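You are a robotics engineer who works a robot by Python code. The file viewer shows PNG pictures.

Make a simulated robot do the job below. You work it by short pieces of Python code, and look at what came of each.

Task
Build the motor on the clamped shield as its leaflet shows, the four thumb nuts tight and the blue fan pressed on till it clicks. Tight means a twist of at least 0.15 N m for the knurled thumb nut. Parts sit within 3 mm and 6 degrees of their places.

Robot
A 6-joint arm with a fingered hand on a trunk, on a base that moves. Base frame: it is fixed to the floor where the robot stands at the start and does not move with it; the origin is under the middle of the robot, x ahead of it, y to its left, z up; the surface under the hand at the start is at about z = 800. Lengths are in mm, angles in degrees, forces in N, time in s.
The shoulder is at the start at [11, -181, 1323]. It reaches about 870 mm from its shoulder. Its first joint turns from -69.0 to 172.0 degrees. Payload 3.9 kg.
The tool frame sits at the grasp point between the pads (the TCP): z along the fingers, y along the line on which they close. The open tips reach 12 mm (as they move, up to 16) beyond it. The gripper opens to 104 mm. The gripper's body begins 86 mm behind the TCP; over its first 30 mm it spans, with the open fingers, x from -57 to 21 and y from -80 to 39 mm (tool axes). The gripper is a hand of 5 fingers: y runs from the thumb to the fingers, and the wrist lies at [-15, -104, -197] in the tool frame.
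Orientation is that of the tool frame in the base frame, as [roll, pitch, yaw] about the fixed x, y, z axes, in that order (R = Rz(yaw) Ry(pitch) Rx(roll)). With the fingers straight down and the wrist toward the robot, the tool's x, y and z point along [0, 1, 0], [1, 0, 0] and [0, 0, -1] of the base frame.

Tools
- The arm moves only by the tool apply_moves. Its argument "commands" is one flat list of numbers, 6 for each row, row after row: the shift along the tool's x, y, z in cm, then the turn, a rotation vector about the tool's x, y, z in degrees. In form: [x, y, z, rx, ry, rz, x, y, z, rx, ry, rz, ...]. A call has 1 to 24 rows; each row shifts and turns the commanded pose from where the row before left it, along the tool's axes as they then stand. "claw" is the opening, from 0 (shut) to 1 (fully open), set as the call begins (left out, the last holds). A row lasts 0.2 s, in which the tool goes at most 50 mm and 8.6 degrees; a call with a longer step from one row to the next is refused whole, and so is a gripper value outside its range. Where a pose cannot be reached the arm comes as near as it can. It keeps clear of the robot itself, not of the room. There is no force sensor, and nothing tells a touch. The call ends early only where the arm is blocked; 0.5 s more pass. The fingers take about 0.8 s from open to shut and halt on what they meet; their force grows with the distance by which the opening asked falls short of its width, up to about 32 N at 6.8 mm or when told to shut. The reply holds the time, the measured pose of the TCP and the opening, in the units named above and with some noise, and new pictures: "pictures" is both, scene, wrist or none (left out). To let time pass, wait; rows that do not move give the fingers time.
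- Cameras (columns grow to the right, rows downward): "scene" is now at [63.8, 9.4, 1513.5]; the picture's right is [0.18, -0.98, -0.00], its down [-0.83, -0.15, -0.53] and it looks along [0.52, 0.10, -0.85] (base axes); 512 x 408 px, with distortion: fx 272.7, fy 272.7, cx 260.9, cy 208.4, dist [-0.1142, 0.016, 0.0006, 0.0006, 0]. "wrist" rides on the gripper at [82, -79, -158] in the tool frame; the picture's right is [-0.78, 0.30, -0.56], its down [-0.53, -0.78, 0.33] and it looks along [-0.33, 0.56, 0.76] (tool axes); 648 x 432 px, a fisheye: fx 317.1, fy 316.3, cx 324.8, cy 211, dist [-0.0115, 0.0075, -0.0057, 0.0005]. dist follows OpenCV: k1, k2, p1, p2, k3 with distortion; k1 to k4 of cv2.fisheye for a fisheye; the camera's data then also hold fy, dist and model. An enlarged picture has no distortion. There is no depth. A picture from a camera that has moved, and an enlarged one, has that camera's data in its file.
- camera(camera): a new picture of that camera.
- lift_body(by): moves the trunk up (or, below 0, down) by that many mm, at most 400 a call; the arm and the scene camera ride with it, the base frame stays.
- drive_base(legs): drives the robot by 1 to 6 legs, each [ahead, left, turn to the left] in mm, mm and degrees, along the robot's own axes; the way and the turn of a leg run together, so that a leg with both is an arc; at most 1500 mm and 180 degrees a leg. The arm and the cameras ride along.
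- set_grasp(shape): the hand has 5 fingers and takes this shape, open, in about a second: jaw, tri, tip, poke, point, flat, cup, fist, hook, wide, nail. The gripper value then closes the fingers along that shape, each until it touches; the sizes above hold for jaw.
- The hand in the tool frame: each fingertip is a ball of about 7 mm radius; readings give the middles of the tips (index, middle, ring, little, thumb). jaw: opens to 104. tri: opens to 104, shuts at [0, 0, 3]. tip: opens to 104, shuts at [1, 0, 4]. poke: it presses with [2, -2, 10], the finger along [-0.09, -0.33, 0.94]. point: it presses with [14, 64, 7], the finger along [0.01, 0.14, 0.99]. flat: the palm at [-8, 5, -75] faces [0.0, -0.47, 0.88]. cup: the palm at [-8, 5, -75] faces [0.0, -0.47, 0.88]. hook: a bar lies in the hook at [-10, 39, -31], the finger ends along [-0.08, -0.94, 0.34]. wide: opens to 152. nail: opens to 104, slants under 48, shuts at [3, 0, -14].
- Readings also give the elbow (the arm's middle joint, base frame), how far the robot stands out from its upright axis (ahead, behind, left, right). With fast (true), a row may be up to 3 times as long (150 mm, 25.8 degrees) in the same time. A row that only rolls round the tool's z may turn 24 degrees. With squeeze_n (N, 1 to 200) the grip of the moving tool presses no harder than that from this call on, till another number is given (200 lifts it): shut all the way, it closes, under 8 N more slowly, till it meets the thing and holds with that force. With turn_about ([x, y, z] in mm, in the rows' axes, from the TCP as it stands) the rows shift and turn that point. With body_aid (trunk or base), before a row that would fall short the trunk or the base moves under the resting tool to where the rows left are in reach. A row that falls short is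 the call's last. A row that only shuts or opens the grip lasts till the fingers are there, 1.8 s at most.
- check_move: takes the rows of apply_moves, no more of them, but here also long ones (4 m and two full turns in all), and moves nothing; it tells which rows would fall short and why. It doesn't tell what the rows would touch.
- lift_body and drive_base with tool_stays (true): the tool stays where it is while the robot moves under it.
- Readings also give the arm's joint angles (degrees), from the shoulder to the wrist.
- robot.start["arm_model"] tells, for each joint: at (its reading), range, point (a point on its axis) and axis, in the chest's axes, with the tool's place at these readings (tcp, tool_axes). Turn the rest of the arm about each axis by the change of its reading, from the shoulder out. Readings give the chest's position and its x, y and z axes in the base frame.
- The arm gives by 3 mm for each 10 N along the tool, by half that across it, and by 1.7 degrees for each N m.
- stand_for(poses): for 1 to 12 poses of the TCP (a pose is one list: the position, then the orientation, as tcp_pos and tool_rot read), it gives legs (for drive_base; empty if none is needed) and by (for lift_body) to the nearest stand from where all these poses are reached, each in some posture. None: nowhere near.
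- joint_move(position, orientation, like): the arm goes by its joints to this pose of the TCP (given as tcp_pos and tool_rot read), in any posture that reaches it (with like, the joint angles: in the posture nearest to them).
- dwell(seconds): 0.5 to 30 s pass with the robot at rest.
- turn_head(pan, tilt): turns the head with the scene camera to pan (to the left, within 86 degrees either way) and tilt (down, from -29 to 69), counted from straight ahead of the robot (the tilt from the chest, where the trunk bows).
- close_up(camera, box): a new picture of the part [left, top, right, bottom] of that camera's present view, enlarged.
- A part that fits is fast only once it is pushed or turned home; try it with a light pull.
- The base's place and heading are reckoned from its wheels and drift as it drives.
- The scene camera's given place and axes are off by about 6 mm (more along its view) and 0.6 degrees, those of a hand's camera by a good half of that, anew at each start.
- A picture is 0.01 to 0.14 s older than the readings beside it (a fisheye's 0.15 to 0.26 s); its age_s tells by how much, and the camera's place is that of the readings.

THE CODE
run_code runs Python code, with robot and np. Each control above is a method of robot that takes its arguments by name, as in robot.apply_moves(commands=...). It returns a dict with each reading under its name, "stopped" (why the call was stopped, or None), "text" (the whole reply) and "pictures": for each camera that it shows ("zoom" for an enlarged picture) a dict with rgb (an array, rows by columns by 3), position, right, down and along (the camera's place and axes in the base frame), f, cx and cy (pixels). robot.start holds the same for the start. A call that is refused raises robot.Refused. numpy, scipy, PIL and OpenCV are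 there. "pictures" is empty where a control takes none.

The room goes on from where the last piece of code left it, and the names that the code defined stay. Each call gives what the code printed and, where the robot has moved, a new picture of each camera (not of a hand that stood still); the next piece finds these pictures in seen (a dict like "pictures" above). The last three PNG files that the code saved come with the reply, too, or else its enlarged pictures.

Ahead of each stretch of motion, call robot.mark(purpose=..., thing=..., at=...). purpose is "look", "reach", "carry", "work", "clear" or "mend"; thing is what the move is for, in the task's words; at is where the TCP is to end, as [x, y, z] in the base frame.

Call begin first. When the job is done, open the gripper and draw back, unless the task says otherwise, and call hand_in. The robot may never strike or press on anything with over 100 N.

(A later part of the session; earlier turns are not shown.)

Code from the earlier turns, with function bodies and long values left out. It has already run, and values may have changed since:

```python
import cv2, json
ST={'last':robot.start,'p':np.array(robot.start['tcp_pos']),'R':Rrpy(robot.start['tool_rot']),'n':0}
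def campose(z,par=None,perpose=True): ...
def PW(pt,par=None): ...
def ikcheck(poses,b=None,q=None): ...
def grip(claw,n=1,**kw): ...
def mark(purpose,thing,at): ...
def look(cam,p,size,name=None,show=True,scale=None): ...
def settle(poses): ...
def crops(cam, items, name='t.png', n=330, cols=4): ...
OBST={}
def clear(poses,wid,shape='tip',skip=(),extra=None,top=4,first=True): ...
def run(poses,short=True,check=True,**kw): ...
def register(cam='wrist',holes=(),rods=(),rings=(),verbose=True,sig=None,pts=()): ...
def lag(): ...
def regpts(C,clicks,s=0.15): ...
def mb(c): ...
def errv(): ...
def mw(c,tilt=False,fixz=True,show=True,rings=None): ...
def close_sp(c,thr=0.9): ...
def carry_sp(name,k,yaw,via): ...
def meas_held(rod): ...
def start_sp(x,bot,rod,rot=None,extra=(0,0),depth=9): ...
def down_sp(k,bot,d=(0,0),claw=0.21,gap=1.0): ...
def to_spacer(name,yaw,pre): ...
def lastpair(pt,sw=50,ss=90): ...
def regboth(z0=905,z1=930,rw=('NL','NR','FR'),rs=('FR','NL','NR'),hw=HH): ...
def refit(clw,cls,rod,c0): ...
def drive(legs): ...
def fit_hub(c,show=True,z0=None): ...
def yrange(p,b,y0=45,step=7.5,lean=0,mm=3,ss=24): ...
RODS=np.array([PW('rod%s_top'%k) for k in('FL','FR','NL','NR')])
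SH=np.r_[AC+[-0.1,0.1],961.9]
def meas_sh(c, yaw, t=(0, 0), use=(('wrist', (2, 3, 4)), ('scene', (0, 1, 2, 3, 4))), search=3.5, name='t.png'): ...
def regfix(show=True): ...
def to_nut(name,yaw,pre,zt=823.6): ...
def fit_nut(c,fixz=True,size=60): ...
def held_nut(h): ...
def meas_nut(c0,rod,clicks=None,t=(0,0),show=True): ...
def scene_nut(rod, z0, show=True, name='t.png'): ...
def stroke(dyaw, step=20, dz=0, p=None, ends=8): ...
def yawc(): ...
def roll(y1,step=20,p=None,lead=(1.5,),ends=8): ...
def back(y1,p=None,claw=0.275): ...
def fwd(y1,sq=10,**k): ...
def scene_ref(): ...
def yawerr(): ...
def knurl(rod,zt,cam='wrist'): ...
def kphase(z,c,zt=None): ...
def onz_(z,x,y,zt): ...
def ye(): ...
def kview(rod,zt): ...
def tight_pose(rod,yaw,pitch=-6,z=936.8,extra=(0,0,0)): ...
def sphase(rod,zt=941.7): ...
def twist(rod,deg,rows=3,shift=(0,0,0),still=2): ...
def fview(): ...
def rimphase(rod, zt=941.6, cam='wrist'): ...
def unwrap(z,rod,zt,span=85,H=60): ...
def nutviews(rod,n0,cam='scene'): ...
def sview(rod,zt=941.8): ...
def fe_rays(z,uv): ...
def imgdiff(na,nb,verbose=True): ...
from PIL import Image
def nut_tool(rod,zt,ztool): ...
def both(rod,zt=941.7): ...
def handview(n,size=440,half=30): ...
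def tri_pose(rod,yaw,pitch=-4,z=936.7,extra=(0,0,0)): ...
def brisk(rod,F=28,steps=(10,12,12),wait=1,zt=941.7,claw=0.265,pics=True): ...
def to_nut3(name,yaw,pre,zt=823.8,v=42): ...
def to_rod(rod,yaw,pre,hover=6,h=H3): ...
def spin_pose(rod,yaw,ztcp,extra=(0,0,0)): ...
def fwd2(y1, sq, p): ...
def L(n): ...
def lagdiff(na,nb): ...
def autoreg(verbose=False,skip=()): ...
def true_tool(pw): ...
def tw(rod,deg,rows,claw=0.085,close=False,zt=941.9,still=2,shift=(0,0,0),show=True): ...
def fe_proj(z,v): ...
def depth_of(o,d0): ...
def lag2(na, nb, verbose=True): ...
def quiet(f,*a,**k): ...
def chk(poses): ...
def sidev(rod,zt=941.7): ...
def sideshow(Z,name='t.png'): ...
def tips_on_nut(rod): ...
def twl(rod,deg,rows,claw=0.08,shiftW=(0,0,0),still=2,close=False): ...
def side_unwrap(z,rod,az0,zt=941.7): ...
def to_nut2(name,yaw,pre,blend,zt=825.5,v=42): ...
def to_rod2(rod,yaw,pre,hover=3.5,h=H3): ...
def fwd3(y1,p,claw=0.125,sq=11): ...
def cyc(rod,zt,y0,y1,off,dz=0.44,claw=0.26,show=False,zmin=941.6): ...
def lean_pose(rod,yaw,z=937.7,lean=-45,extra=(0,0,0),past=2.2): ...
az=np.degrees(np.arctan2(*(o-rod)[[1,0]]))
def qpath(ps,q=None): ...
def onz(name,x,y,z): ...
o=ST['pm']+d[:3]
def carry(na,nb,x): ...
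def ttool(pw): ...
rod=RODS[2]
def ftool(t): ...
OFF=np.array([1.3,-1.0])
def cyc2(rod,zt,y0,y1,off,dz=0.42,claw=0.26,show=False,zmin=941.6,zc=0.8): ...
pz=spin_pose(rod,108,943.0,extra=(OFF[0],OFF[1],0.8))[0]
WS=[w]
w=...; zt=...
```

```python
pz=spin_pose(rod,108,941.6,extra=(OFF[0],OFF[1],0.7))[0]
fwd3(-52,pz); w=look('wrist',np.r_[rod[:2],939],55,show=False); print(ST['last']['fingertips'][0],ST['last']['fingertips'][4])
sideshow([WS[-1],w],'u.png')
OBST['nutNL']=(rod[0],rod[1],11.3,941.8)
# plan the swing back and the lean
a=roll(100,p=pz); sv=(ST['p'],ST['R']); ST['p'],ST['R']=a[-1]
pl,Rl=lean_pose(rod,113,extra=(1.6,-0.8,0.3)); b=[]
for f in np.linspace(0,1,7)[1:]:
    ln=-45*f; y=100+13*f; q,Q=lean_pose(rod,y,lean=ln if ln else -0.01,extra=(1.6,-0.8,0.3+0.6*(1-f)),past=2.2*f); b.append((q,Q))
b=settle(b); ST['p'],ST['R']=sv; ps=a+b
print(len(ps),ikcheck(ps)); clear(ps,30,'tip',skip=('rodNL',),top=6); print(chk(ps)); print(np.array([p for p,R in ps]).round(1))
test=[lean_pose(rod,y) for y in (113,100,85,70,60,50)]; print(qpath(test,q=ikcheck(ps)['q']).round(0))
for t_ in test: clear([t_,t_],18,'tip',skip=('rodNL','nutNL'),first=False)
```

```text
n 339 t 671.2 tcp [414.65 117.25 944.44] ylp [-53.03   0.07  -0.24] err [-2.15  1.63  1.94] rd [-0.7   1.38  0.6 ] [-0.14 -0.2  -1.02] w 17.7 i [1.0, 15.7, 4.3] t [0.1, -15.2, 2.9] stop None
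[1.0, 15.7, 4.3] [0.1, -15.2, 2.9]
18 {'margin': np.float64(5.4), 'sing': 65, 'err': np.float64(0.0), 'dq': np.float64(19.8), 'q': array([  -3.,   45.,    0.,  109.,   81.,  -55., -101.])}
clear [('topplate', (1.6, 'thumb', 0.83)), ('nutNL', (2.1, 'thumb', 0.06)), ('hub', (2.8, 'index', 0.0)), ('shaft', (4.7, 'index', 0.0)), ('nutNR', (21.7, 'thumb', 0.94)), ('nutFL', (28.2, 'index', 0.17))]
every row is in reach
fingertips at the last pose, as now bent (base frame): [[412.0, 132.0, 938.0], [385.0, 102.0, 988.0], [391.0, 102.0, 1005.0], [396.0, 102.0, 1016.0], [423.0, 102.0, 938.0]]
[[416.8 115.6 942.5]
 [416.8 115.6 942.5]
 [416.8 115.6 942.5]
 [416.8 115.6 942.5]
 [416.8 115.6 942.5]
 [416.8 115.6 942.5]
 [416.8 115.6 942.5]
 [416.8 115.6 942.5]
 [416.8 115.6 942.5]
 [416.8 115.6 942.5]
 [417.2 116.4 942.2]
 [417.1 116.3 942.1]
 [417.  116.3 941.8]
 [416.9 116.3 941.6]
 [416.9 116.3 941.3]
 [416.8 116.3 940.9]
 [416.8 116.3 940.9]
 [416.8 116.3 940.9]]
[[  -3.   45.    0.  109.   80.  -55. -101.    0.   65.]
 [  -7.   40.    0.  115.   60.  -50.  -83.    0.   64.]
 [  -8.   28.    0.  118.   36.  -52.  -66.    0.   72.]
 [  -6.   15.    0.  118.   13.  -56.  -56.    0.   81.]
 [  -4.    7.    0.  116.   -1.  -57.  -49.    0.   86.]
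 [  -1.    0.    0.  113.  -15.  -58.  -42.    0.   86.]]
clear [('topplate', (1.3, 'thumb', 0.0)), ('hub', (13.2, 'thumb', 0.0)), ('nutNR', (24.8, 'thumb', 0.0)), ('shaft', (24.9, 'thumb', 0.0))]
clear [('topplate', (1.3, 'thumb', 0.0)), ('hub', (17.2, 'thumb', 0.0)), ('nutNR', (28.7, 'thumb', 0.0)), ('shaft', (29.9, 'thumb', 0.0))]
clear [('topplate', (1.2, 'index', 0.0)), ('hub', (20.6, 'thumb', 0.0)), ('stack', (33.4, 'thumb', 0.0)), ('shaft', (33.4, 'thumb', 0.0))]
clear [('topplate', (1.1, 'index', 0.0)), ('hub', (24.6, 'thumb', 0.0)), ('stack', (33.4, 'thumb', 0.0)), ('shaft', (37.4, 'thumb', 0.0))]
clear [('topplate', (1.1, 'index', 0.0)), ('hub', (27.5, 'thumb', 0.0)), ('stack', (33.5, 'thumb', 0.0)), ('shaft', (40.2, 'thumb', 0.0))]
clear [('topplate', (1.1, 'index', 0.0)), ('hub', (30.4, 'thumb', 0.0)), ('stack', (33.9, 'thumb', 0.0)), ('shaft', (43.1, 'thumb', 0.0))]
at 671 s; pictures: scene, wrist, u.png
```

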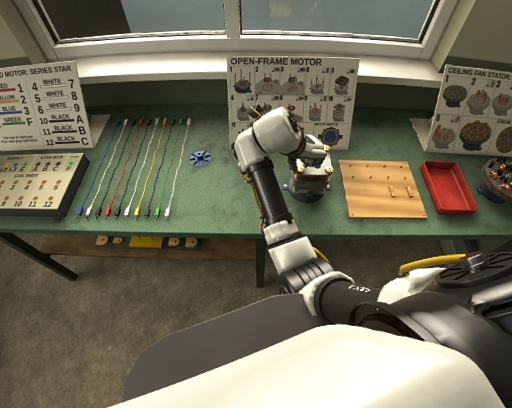

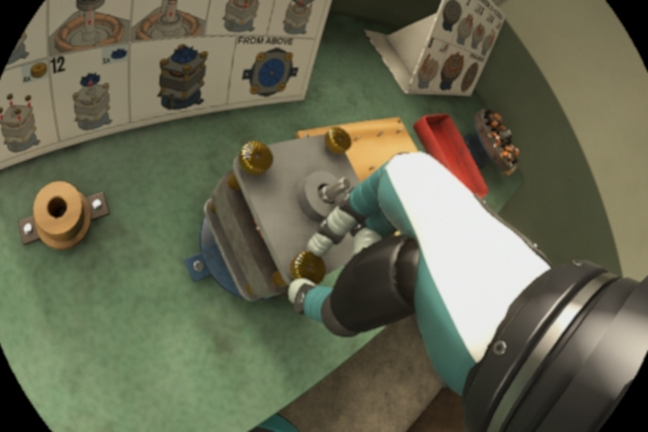

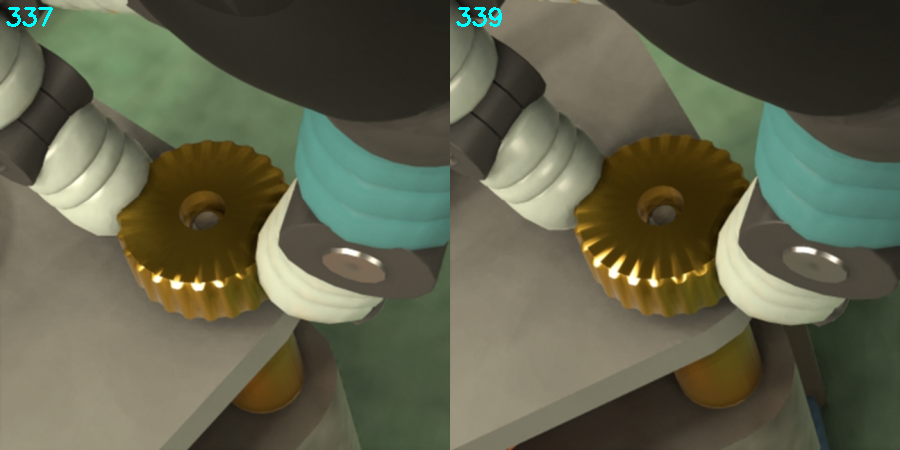

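```python
def lean_plan(y0,y1,ex=(1.4,-0.8,0.9)):
    a=roll(y0,p=pz); sv=(ST['p'],ST['R']); ST['p'],ST['R']=a[-1]; b=[]
    for f in np.linspace(0,1,7)[1:]:
        b.append(lean_pose(rod,y0+(y1-y0)*f,lean=-45*f,extra=(ex[0],ex[1],ex[2]+0.3*(1-f)),past=2.2*f))
    b=settle(b); ST['p'],ST['R']=sv; return a+b
ps=lean_plan(45,62)
print(len(ps),ikcheck(ps)); clear(ps,30,'tip',skip=('rodNL',),top=6); print(chk(ps))
test=[lean_pose(rod,y) for y in (62,50,35,20,5,-10,-25)]; print(qpath(test,q=ikcheck(ps)['q']).round(0))
for t_ in test: clear([t_,t_],18,'tip',skip=('rodNL','nutNL'),first=False)
```

```text
15 {'margin': np.float64(5.4), 'sing': 78, 'err': np.float64(0.0), 'dq': np.float64(19.6), 'q': array([ -4.,   9.,   0., 117.,   2., -57., -50.])}
clear [('topplate', (2.0, 'index', 0.8)), ('nutNL', (2.1, 'thumb', 0.07)), ('hub', (2.8, 'index', 0.0)), ('shaft', (4.7, 'index', 0.0)), ('nutFL', (28.2, 'index', 0.2)), ('stack', (34.3, 'thumb', 0.87))]
every row is in reach
fingertips at the last pose, as now bent (base frame): [[426.0, 130.0, 938.0], [385.0, 132.0, 989.0], [389.0, 127.0, 1005.0], [392.0, 123.0, 1017.0], [410.0, 102.0, 939.0]]
[[ -4.   9.   0. 117.   2. -57. -51.   0.  86.]
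 [ -1.   0.   0. 113. -15. -58. -42.   0.  86.]
 [  3.  -6.   0. 106. -34. -59. -27.   0.  81.]
 [  8.  -9.   0.  97. -49. -65. -11.   0.  85.]
 [ 14. -10.   0.  88. -59. -73.   4.   0.  95.]
 [ 21. -10.   0.  77. -63. -84.  18.   0. 101.]
 [ 29.  -8.   0.  65. -63. -95.  30.   0.  92.]]
clear [('topplate', (1.1, 'index', 0.0)), ('hub', (26.9, 'thumb', 0.0)), ('stack', (33.5, 'thumb', 0.0)), ('shaft', (39.6, 'thumb', 0.0))]
clear [('topplate', (1.1, 'index', 0.0)), ('hub', (30.4, 'thumb', 0.0)), ('stack', (33.9, 'thumb', 0.0)), ('shaft', (43.1, 'thumb', 0.0))]
clear [('topplate', (1.1, 'index', 0.0)), ('hub', (29.4, 'index', 0.0)), ('stack', (33.4, 'index', 0.0)), ('shaft', (42.1, 'index', 0.0))]
clear [('topplate', (1.1, 'index', 0.0)), ('hub', (25.1, 'index', 0.0)), ('stack', (33.2, 'index', 0.0)), ('shaft', (37.8, 'index', 0.0))]
clear [('topplate', (1.1, 'index', 0.0)), ('hub', (21.1, 'index', 0.0)), ('stack', (33.2, 'index', 0.0)), ('nutFL', (33.6, 'index', 0.0))]
clear [('topplate', (1.1, 'index', 0.0)), ('hub', (17.7, 'index', 0.0)), ('nutFL', (25.8, 'index', 0.0)), ('shaft', (30.5, 'index', 0.0))]
clear [('topplate', (1.1, 'index', 0.0)), ('hub', (12.1, 'index', 0.0)), ('nutFL', (20.1, 'index', 0.0)), ('shaft', (24.5, 'index', 0.0))]
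at 671 s; pictures: scene, wrist
```

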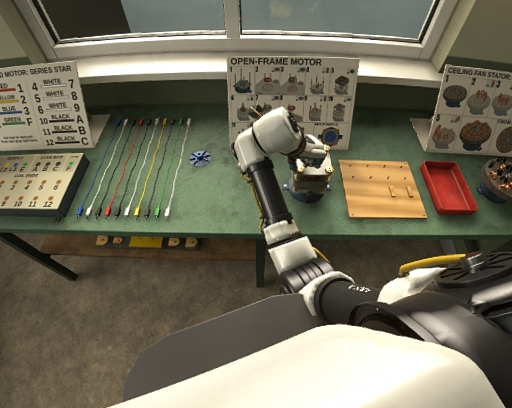

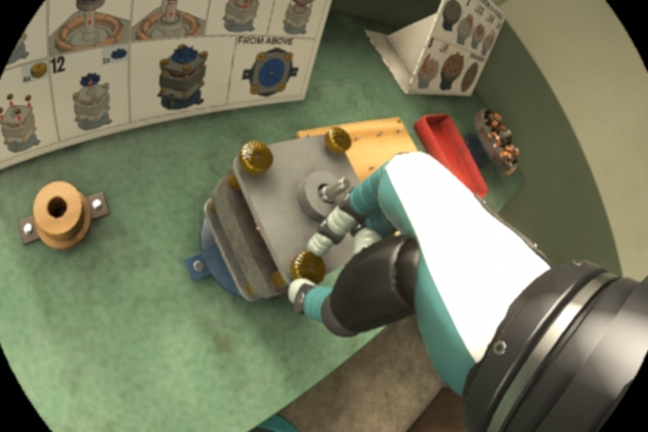

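```python
mark('work','last thumb nut',ps[-1][0]); run(ps,claw=0.28)
C=crops('wrist',[(SH,10),(np.r_[RODS[0][:2],941.7],8),(np.r_[RODS[1][:2],941.7],8),(np.r_[RODS[3][:2],941.7],8),(np.r_[rod[:2],941.7],8),('screwL',8),('screwR',8)],name='u.png'); print([c[0] for c in C])
WV=[look('wrist',np.r_[rod[:2],937.6],60,show=False)]; sideshow(WV)
```

```text
n 340 t 675.2 tcp [416.98 117.47 942.56] ylp [ 61.35 -44.83   0.04] err [-0.1   1.17  1.07] rd [-0.58  0.51  0.71] [ 0.06  0.16 -0.63] w 29.0 i [0.1, 22.4, 4.5] t [-0.2, -21.6, 3.2] stop None
[array([457.58,  75.31, 961.9 ]), array([497.59, 115.27, 941.7 ]), array([497.74,  35.26, 941.7 ]), array([417.73,  35.14, 941.7 ]), array([417.68, 115.16, 941.7 ]), 'screwL', 'screwR']
at 675 s; pictures: scene, wrist, u.png, t.png
```

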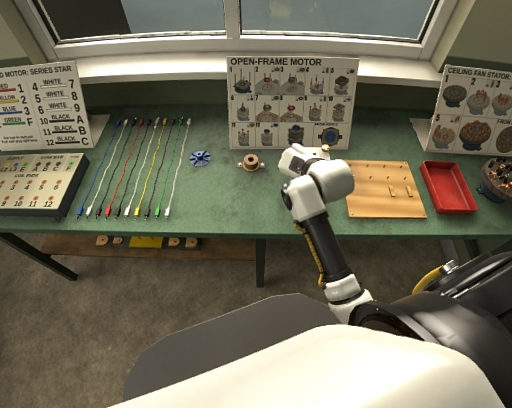

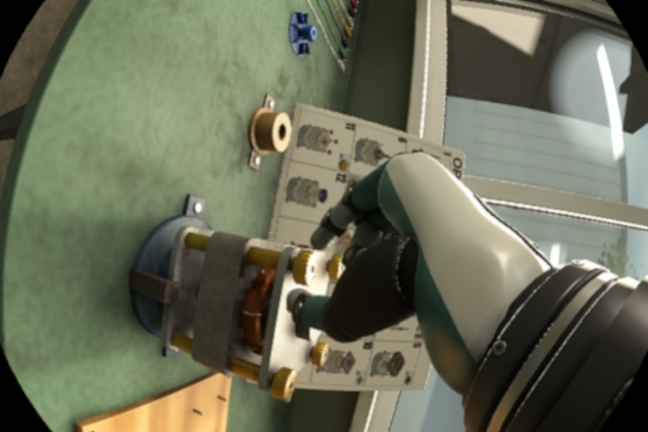

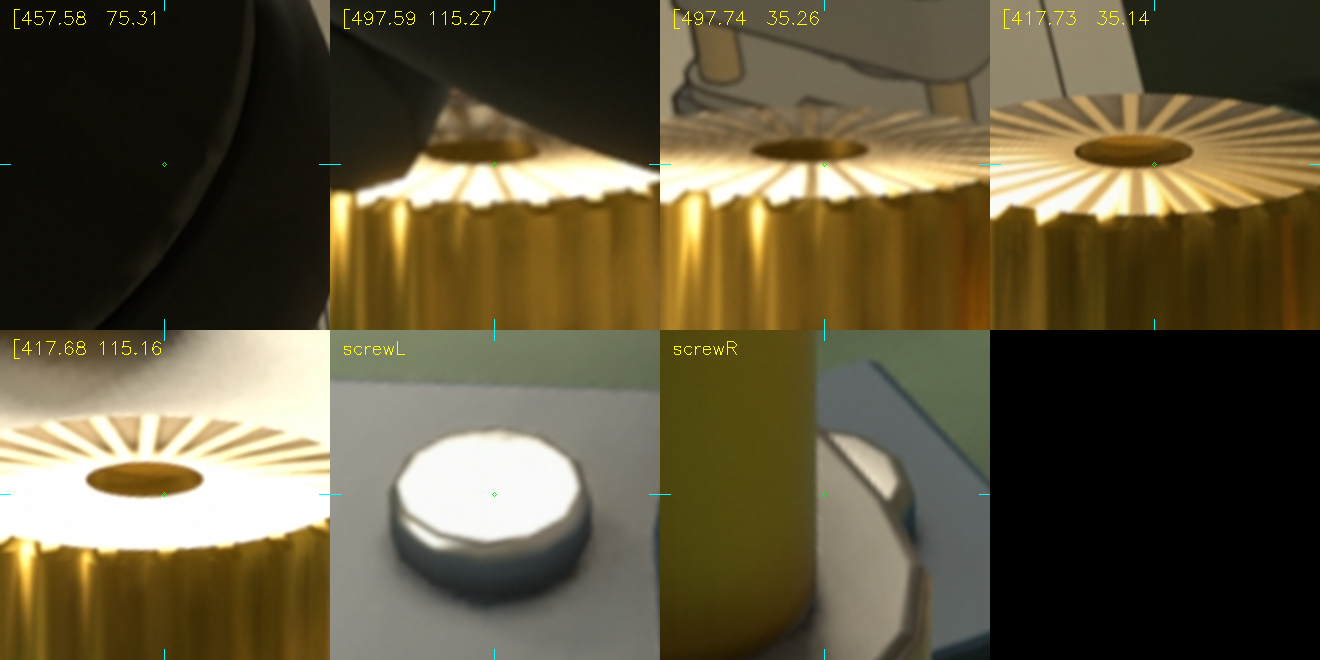

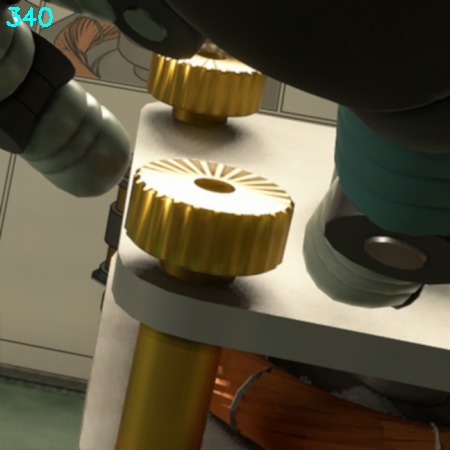

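```python
register('wrist',pts=regpts(C,[(481,151),(809,149),(1134,151),(145,479),(488,486)]),sig=[1.5,1.5,1.5,.3,.3,.3]); tips_on_nut(rod)
ZF1=look('wrist',PW('fan')-[0,0,12],85)
```

```text
reg wrist [-0.4  -0.91 -0.62  0.19 -0.1   0.14] res [-0.61 -0.64 -0.25  0.06  0.56  0.98 -0.46 -0.04  0.83 -0.15]
   index past the axis 3.9, along y 22.8, R 23.1, z 938.7
   thumb past the axis 3.2, along y -21.2, R 21.5, z 939.7
at 675 s; pictures: w340_1341.png
```

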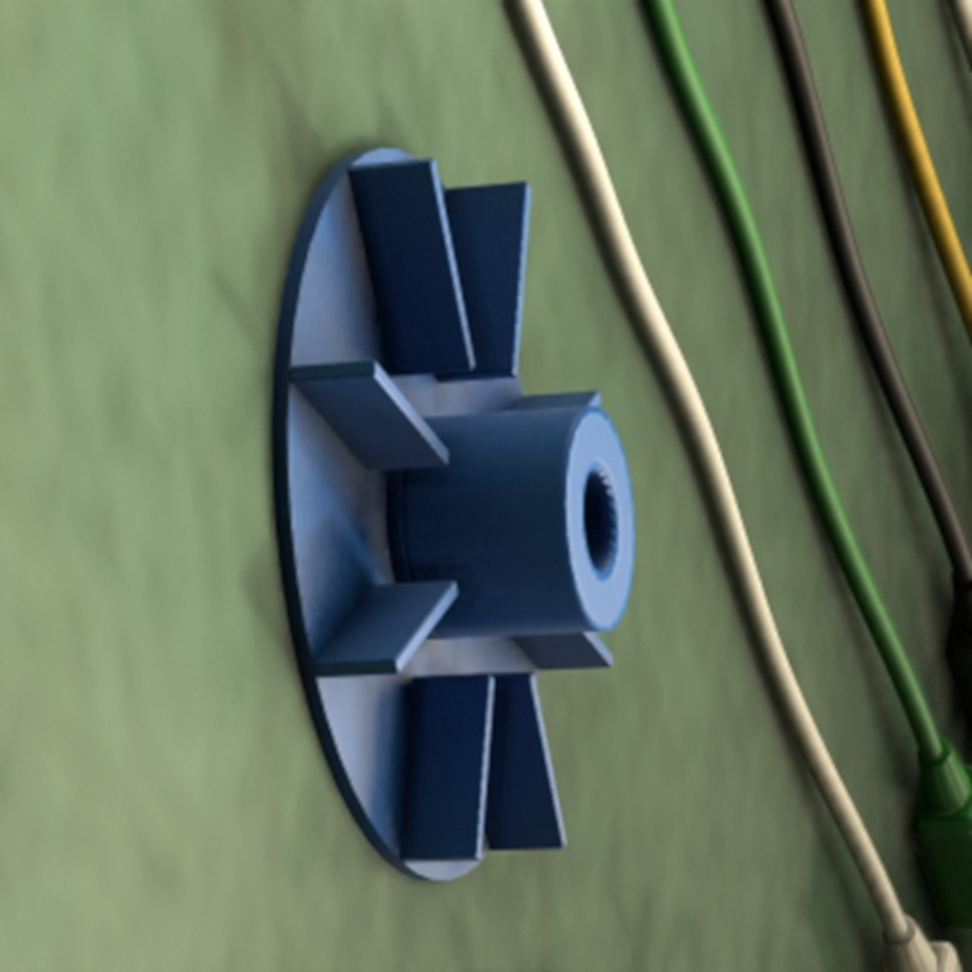

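```python
h=tips_on_nut(rod); yv=ST['R'][:,1]
p=ST['p']+[0,0,-1.4]-0.5*yv-0.7*h
run([(p,ST['R'])]*2)
twl(rod,11,2,close=True); twl(rod,11,2); sideshow(WV)
o=campose(WV[0])[0]; az=np.degrees(np.arctan2(*(o-rod)[[1,0]]))
Image.fromarray(cv2.resize(np.vstack([side_unwrap(z,rod,az-12) for z in WV]),None,fx=1,fy=2)).save('u.png')
```

```text
index past the axis 3.9, along y 22.8, R 23.1, z 938.7
   thumb past the axis 3.2, along y -21.2, R 21.5, z 939.7
n 341 t 675.8 tcp [416.61 116.25 939.65] ylp [ 61.45 -44.71  -0.01] err [ 0.39  0.07 -0.44] rd [-0.53  0.02  1.11] [ 0.14  0.25 -0.51] w 29.0 i [0.1, 22.4, 4.5] t [-0.2, -21.6, 3.2] stop None
Traceback (most recent call last):
  File "code358", line 4, in <module>
    twl(rod,11,2,close=True); twl(rod,11,2); sideshow(WV)
    ~~~^^^^^^^^^^^^^^^^^^^^^
  File "code294", line 4, in twl
    run(ps,claw=claw,squeeze_n=200); print('   tips',[ST['last']['fingertips'][i] for i in(0,4)],'ye',np.round(ye(),2))
    ~~~^^^^^^^^^^^^^^^^^^^^^^^^^^^^
  File "code75", line 5, in run
    if c['err']>.5 or c['margin']<0.5 or c['sing']<12: raise Exception('ik %s'%c)
                                                       ^^^^^^^^^^^^^^^^^^^^^^^^^^
Exception: ik {'margin': np.float64(-0.3), 'sing': 86, 'err': np.float64(0.0), 'dq': np.float64(7.7), 'q': array([ -1.,   1.,   0., 113., -13., -58., -42.])}
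at 676 s; pictures: scene, wrist
```

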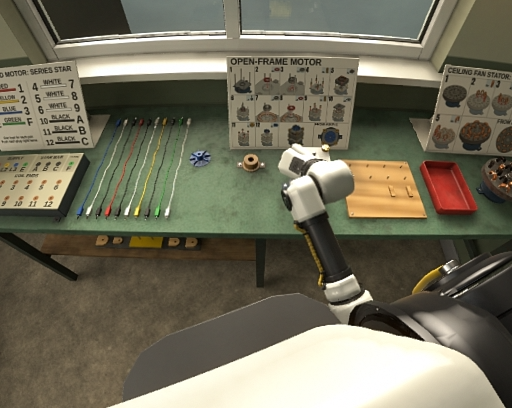

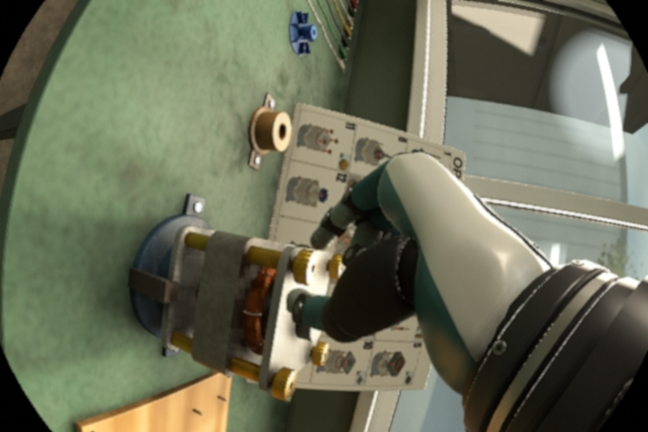

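```python
print([ (j['range']) for j in robot.start['arm_model']['joints']] if isinstance(robot.start['arm_model'],dict) and 'joints' in robot.start['arm_model'] else robot.start['arm_model'])
ps=twist(rod,-44,rows=6,shift=ST['R'].T@np.array([0.3,0,0.3]),still=2); c=ikcheck(ps); print(c); t=chk(ps); print(t); clear(ps,30,'tip',skip=('rodNL',),top=5); print(np.array([p for p,R in ps]).round(1))
if c['margin']>3 and t.startswith('every'):
    mark('work','last thumb nut',ps[-1][0]); run(ps,claw=0.28)
    C=crops('wrist',[(SH,10),(np.r_[RODS[0][:2],941.7],8),(np.r_[RODS[1][:2],941.7],8),(np.r_[RODS[3][:2],941.7],8),(np.r_[rod[:2],941.7],8),('screwL',8),('screwR',8),('fan',14)],name='u.png'); print([c[0] for c in C])
    WV=[look('wrist',np.r_[rod[:2],937.6],60,show=False)]; sideshow(WV)
```

```text
{'at': [24.22, 18.87, 0.0, 117.84, -161.15, 103.44, -171.12], 'range': [[-66.0, 170.0], [-23.0, 147.0], [0.0, 0.0], [2.0, 144.0], [-164.0, 164.0], [-115.0, 115.0], [-172.0, 172.0]], 'point': [[38.9, -108.4, 1.3], [38.9, -178.1, 1.5], [77.5, -210.4, -84.1], [194.8, -285.8, -271.4], [278.4, -279.5, -214.2], [399.5, -187.1, -62.4], [432.8, -187.2, -106.1]], 'axis': [[0.0, -1.0, 0.0024], [-0.9117, -0.001, -0.411], [0.0, 0.0, 0.0], [-0.1329, -0.9455, 0.2972], [0.6245, 0.1529, 0.7659], [-0.1229, 0.9877, -0.097], [0.605, -0.003, -0.7962]], 'slides': [False, False, False, False, False, False, False], 'tcp': [504.7, -172.8, -259.2], 'tool_axes': [[0.0001, 1.0, -0.0037], [1.0, -0.0001, 0.004], [0.004, -0.0037, -1.0]]}
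{'margin': np.float64(12.3), 'sing': 62, 'err': np.float64(0.0), 'dq': np.float64(12.3), 'q': array([ -5.,  43.,   0., 113.,  71., -51., -91.])}
every row is in reach
fingertips at the last pose, as now bent (base frame): [[413.0, 139.0, 938.0], [391.0, 106.0, 980.0], [396.0, 104.0, 997.0], [400.0, 104.0, 1010.0], [424.0, 96.0, 939.0]]
clear [('topplate', (0.7, 'index', 0.0)), ('nutNL', (3.6, 'index', 0.62)), ('hub', (10.3, 'thumb', 0.62)), ('shaft', (23.1, 'thumb', 0.88)), ('nutNR', (23.1, 'thumb', 0.62))]
[[416.3 116.2 940.1]
 [416.4 116.3 940.2]
 [416.5 116.4 940.2]
 [416.6 116.5 940.3]
 [416.6 116.5 940.3]
 [416.7 116.6 940.4]
 [416.7 116.6 940.4]
 [416.7 116.6 940.4]]
n 342 t 677.5 tcp [416.17 119.04 942.01] ylp [105.53 -44.91   0.13] err [-0.5   2.42  1.62] rd [-1.47  0.09  0.31] [-0.11  0.06 -0.52] w 29.0 i [0.1, 22.4, 4.5] t [-0.2, -21.6, 3.2] stop None
[array([457.58,  75.31, 961.9 ]), array([497.59, 115.27, 941.7 ]), array([497.74,  35.26, 941.7 ]), array([417.73,  35.14, 941.7 ]), array([417.68, 115.16, 941.7 ]), 'screwL', 'screwR', 'fan']
at 678 s; pictures: scene, wrist, u.png, t.png
```

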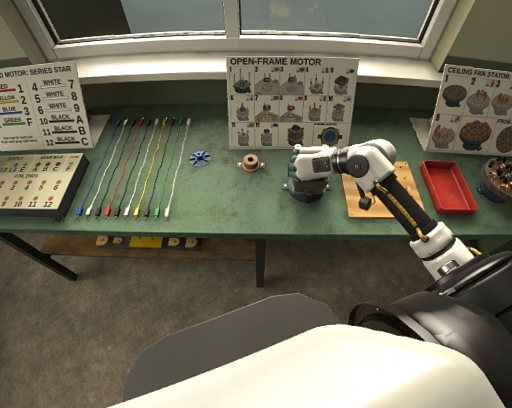

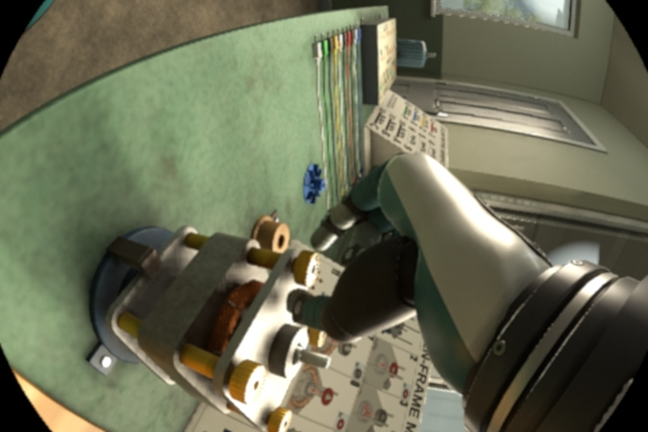

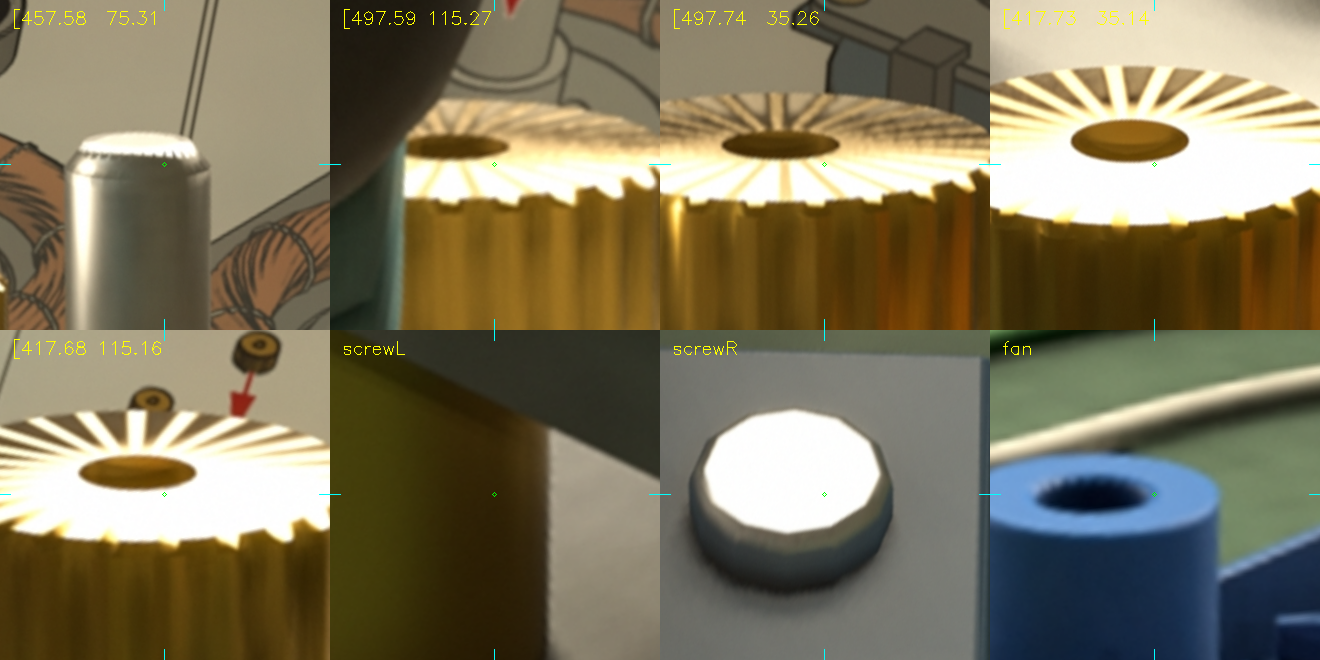

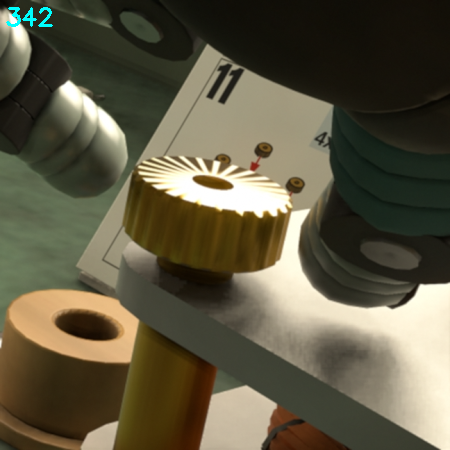

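```python
register('wrist',pts=regpts(C,[(138,144),(452,146),(781,144),(1130,140),(138,472),(792,471)]),sig=[1.5,1.5,1.5,.3,.3,.3]); h=tips_on_nut(rod)
ZF2=look('wrist',PW('fan')-[0,0,12],85,show=False)
```

```text
reg wrist [ 0.33 -1.37 -0.94  0.06 -0.1  -0.57] res [-1.29 -0.41  0.28  0.05  0.27  0.63  0.39 -0.03 -0.14  0.08 -0.04 -0.21]
   index past the axis 4.2, along y 23.2, R 23.6, z 937.8
   thumb past the axis 3.4, along y -20.8, R 21.1, z 939.0
at 678 s; pictures: 2857_zoom.png
```

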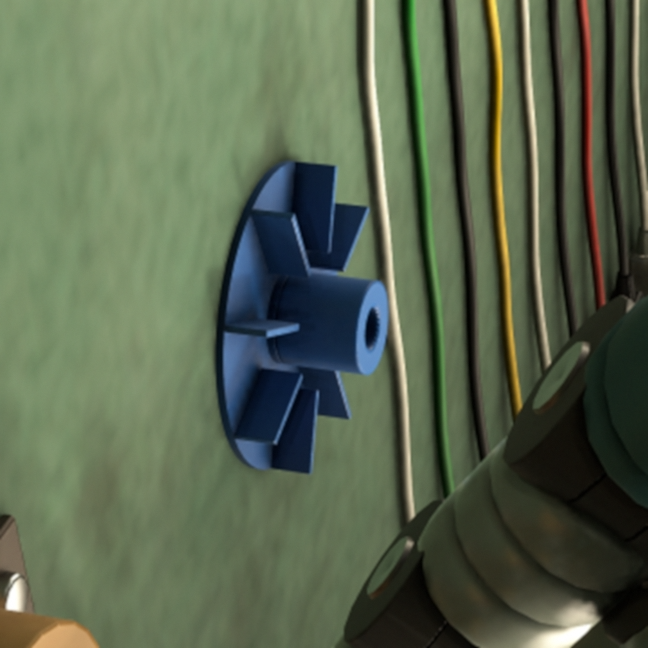

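```python
yv=ST['R'][:,1]; p=ST['p']+[0,0,-0.5]-0.8*yv-0.9*h
sv=ST['p']; ST['p']=p; ps=[(p,ST['R'])]+twist(rod,11,rows=2,still=1); ST['p']=sv
run(ps,claw=0.08,squeeze_n=200); WV.append(look('wrist',np.r_[rod[:2],937.6],60,show=False)); tips_on_nut(rod)
if ST['last']['gripper_width']>11: twl(rod,11,2)
sideshow(WV)
o=campose(WV[0])[0]; az=np.degrees(np.arctan2(*(o-rod)[[1,0]]))
Image.fromarray(cv2.resize(np.vstack([side_unwrap(z,rod,az-12) for z in WV]),None,fx=1,fy=2)).save('u.png')
```

```text
n 343 t 678.9 tcp [416.03 116.74 940.67] ylp [ 94.28 -45.13  -0.08] err [-0.23  1.15  0.78] rd [-1.26  1.01  0.51] [ 0.07 -0.13 -0.62] w 12.8 i [-0.3, 13.9, 3.6] t [-0.3, -14.9, 2.0] stop None
   index past the axis 3.1, along y 14.0, R 14.3, z 938.4
   thumb past the axis 2.0, along y -14.8, R 14.9, z 939.5
n 344 t 679.9 tcp [415.98 117.57 940.32] ylp [ 82.97 -44.99  -0.37] err [-0.3   1.94  0.44] rd [-1.17  1.27  0.61] [ 0.26 -0.02 -0.72] w 13.3 i [-0.3, 13.9, 3.6] t [0.1, -16.2, 1.7] stop None
   tips [[-0.3, 13.9, 3.6], [0.1, -16.2, 1.7]] ye [-0.72 -0.7 ]
   index past the axis 2.9, along y 14.9, R 15.2, z 938.1
   thumb past the axis 1.3, along y -15.2, R 15.3, z 939.0
at 680 s; pictures: scene, wrist, t.png, u.png
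```

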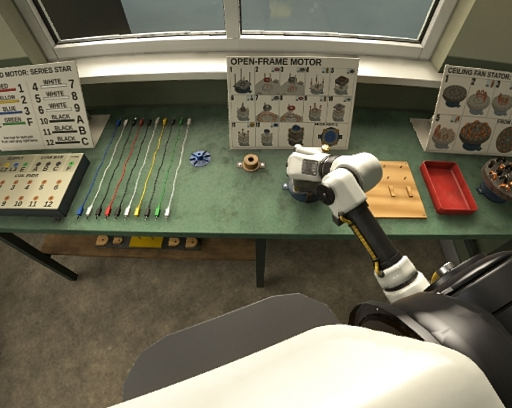

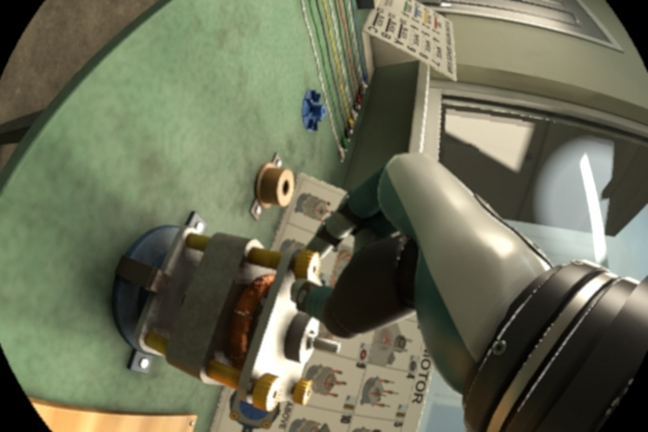

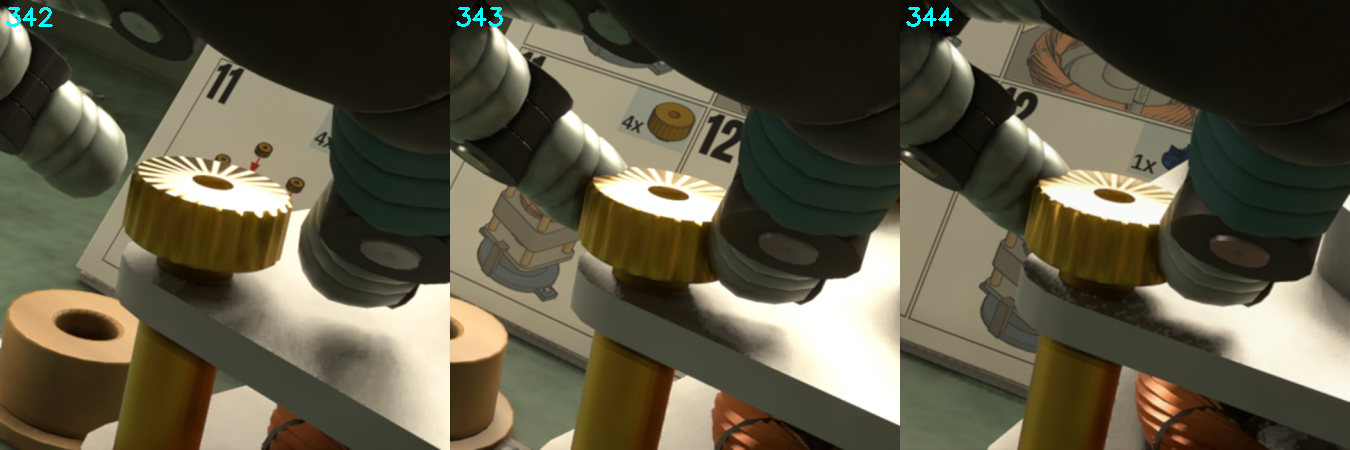

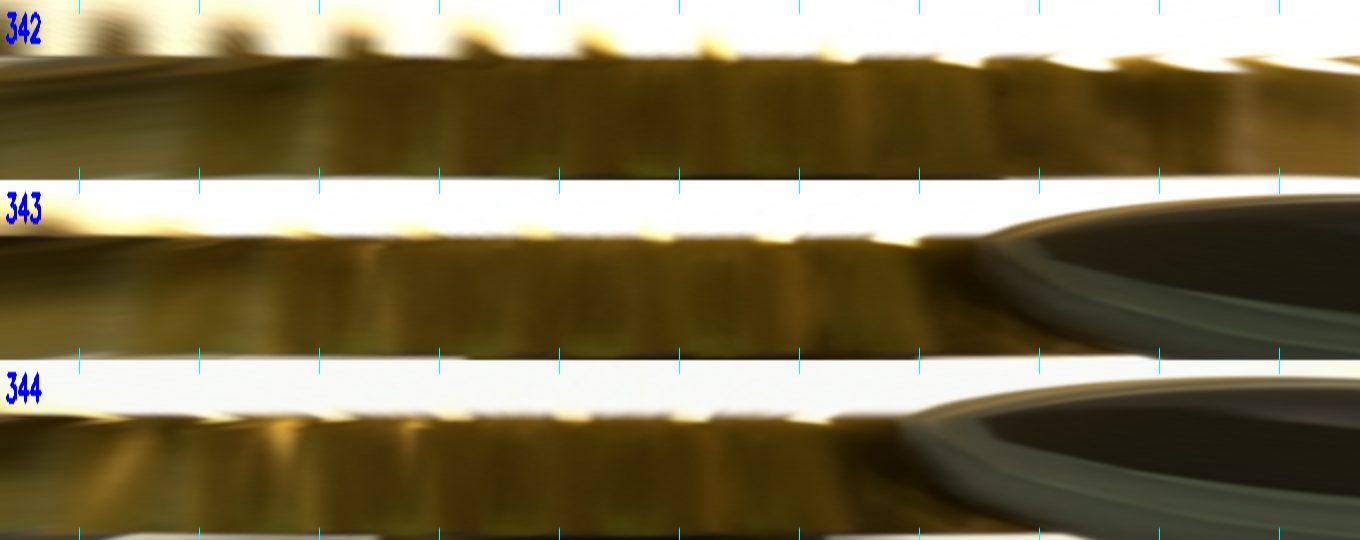

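```python
twl(rod,11,2,still=1)
if ST['last']['gripper_width']>11: twl(rod,11,2)
sideshow(WV[-3:])
Image.fromarray(cv2.resize(np.vstack([side_unwrap(z,rod,az-33) for z in WV[-3:]]),None,fx=1,fy=2)).save('u.png')
x=lag2(341,ST['n']); print('against the open hand at the same yaw',(ST['R']@x[3:]).round(2))
```

```text
n 345 t 681.3 tcp [415.44 116.9  940.87] ylp [ 72.39 -44.69  -0.1 ] err [-0.95  1.26  0.99] rd [-0.99  1.05  0.21] [ 0.16  0.27 -0.5 ] w 13.2 i [-0.3, 13.9, 3.6] t [0.1, -16.2, 1.7] stop None
   tips [[-0.3, 13.9, 3.6], [0.1, -16.2, 1.7]] ye [-0.5  -0.54]
   index past the axis 2.4, along y 14.1, R 14.3, z 938.5
   thumb past the axis 0.8, along y -16.0, R 16.0, z 939.6
n 346 t 682.8 tcp [416.61 116.88 941.08] ylp [ 61.39 -44.94   0.12] err [0.18 1.19 1.19] rd [-0.73  0.6   0.31] [-0.05  0.1  -0.65] w 10.4 i [1.5, 12.2, 3.6] t [1.0, -13.0, 1.4] stop None
   tips [[1.5, 12.2, 3.6], [1.0, -13.0, 1.4]] ye [-0.65 -0.53]
   index past the axis 2.2, along y 12.9, R 13.0, z 937.5
   thumb past the axis 1.0, along y -12.3, R 12.4, z 939.4
341 346 n 709 shift [ 0.96  0.15 -0.1 ] rot [-0.16  0.02  0.1 ] sd [0.02 0.  ] res 0.10
against the open hand at the same yaw [ 0.17 -0.07  0.04]
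at 683 s; pictures: scene, wrist, t.png, u.png
```

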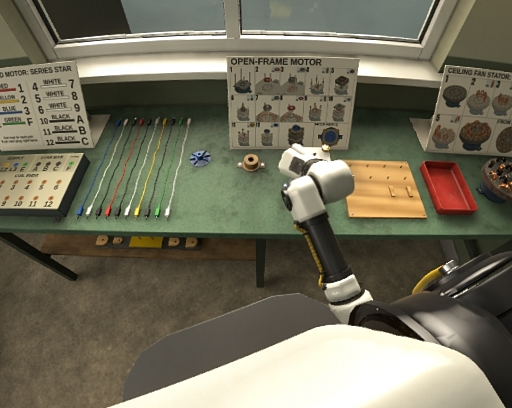

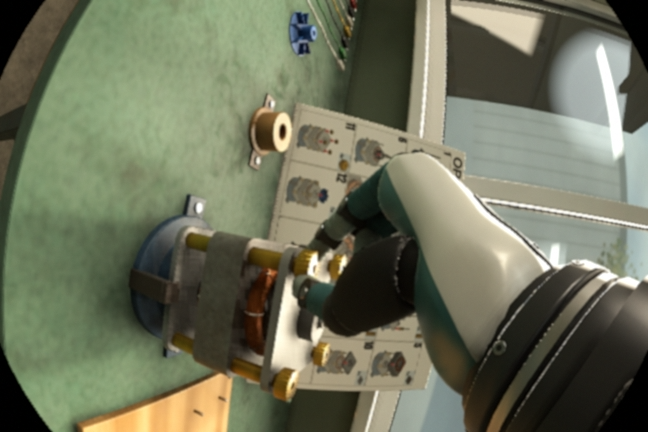

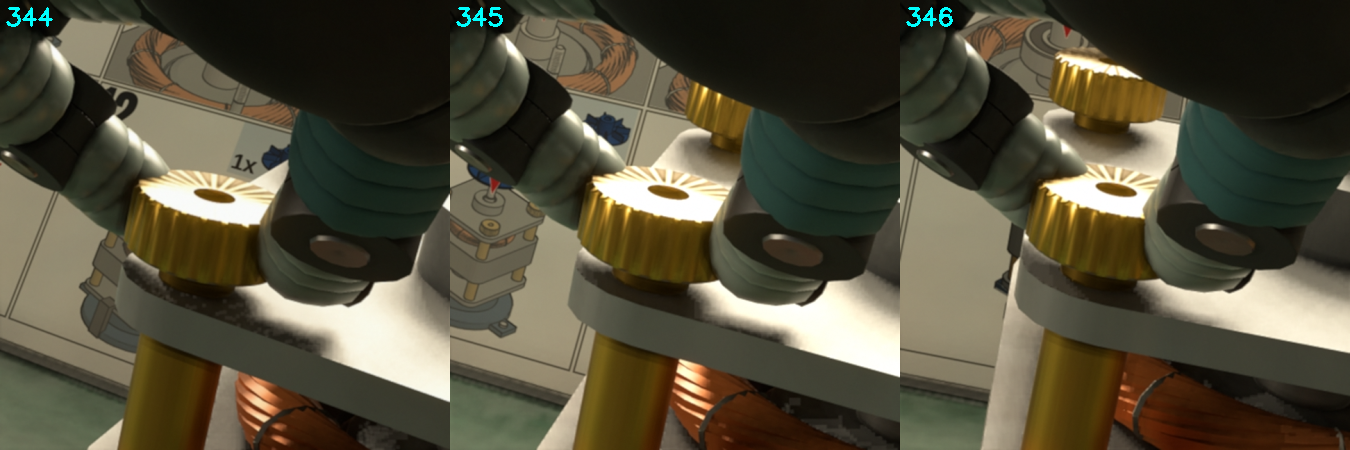

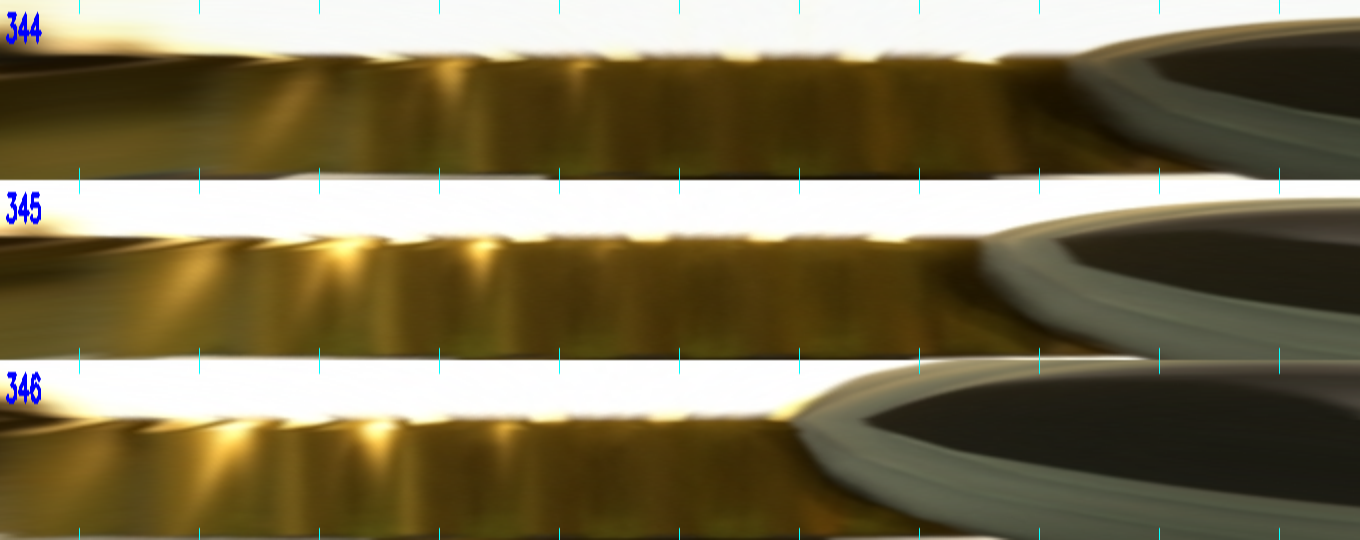

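```python
nh=ST['n']; grip(0.28,n=2); x=lag2(nh,ST['n']); print('spring-back',(ST['R']@x[3:]).round(2),(ST['R']@x[:3]).round(2))
p342=L(342)['cmd']; R342=L(342)['cmdR']
ps=twist(rod,-44,rows=6,still=2); dp=(p342+[-0.4,-0.9,-0.7])-ps[-1][0]
ps=[(q+dp*min(1,(i+1)/6),Q) for i,(q,Q) in enumerate(ps)]; print(ikcheck(ps),dp)
run(ps,claw=0.28)
C=crops('wrist',[(SH,10),(np.r_[RODS[0][:2],941.7],8),(np.r_[RODS[1][:2],941.7],8),(np.r_[RODS[3][:2],941.7],8),(np.r_[rod[:2],941.7],8),('screwR',8)],name='u.png')
WV=[WV[0],look('wrist',np.r_[rod[:2],937.6],60,show=False)]; sideshow(WV)
x=lag2(342,ST['n']); carry(342,ST['n'],x); h=tips_on_nut(rod)
```

```text
n 347 t 684.4 tcp [414.64 116.05 940.27] ylp [ 61.62 -44.89   0.3 ] err [-1.8   0.35  0.38] rd [-2.13  0.3   0.51] [-0.13  0.2  -0.55] w 31.1 i [0.0, 22.1, 3.5] t [1.0, -22.0, 2.8] stop None
346 347 n 712 shift [ 0.45 -1.28 -0.65] rot [ 0.25 -0.18 -0.26] sd [0.02 0.01] res 0.12
spring-back [-0.4   0.01  0.01] [-1.29 -0.76  0.14]
{'margin': np.float64(12.5), 'sing': 62, 'err': np.float64(0.0), 'dq': np.float64(12.4), 'q': array([ -6.,  44.,   0., 113.,  71., -51., -91.])} [-0.92  0.71 -0.2 ]
n 348 t 686.1 tcp [416.23 116.72 939.72] ylp [105.09 -45.13  -0.27] err [-0.04  1.01  0.03] rd [-1.77  0.19 -0.19] [ 0.21 -0.07 -0.68] w 30.9 i [0.0, 22.1, 3.5] t [1.0, -22.0, 2.8] stop None
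342 348 n 579 shift [ 0.52 -0.17  0.26] rot [-0.11 -0.18 -0.14] sd [0.02 0.  ] res 0.09
   index past the axis 2.7, along y 22.0, R 22.1, z 937.3
   thumb past the axis 1.5, along y -22.1, R 22.2, z 937.2
at 686 s; pictures: scene, wrist, u.png, t.png
```

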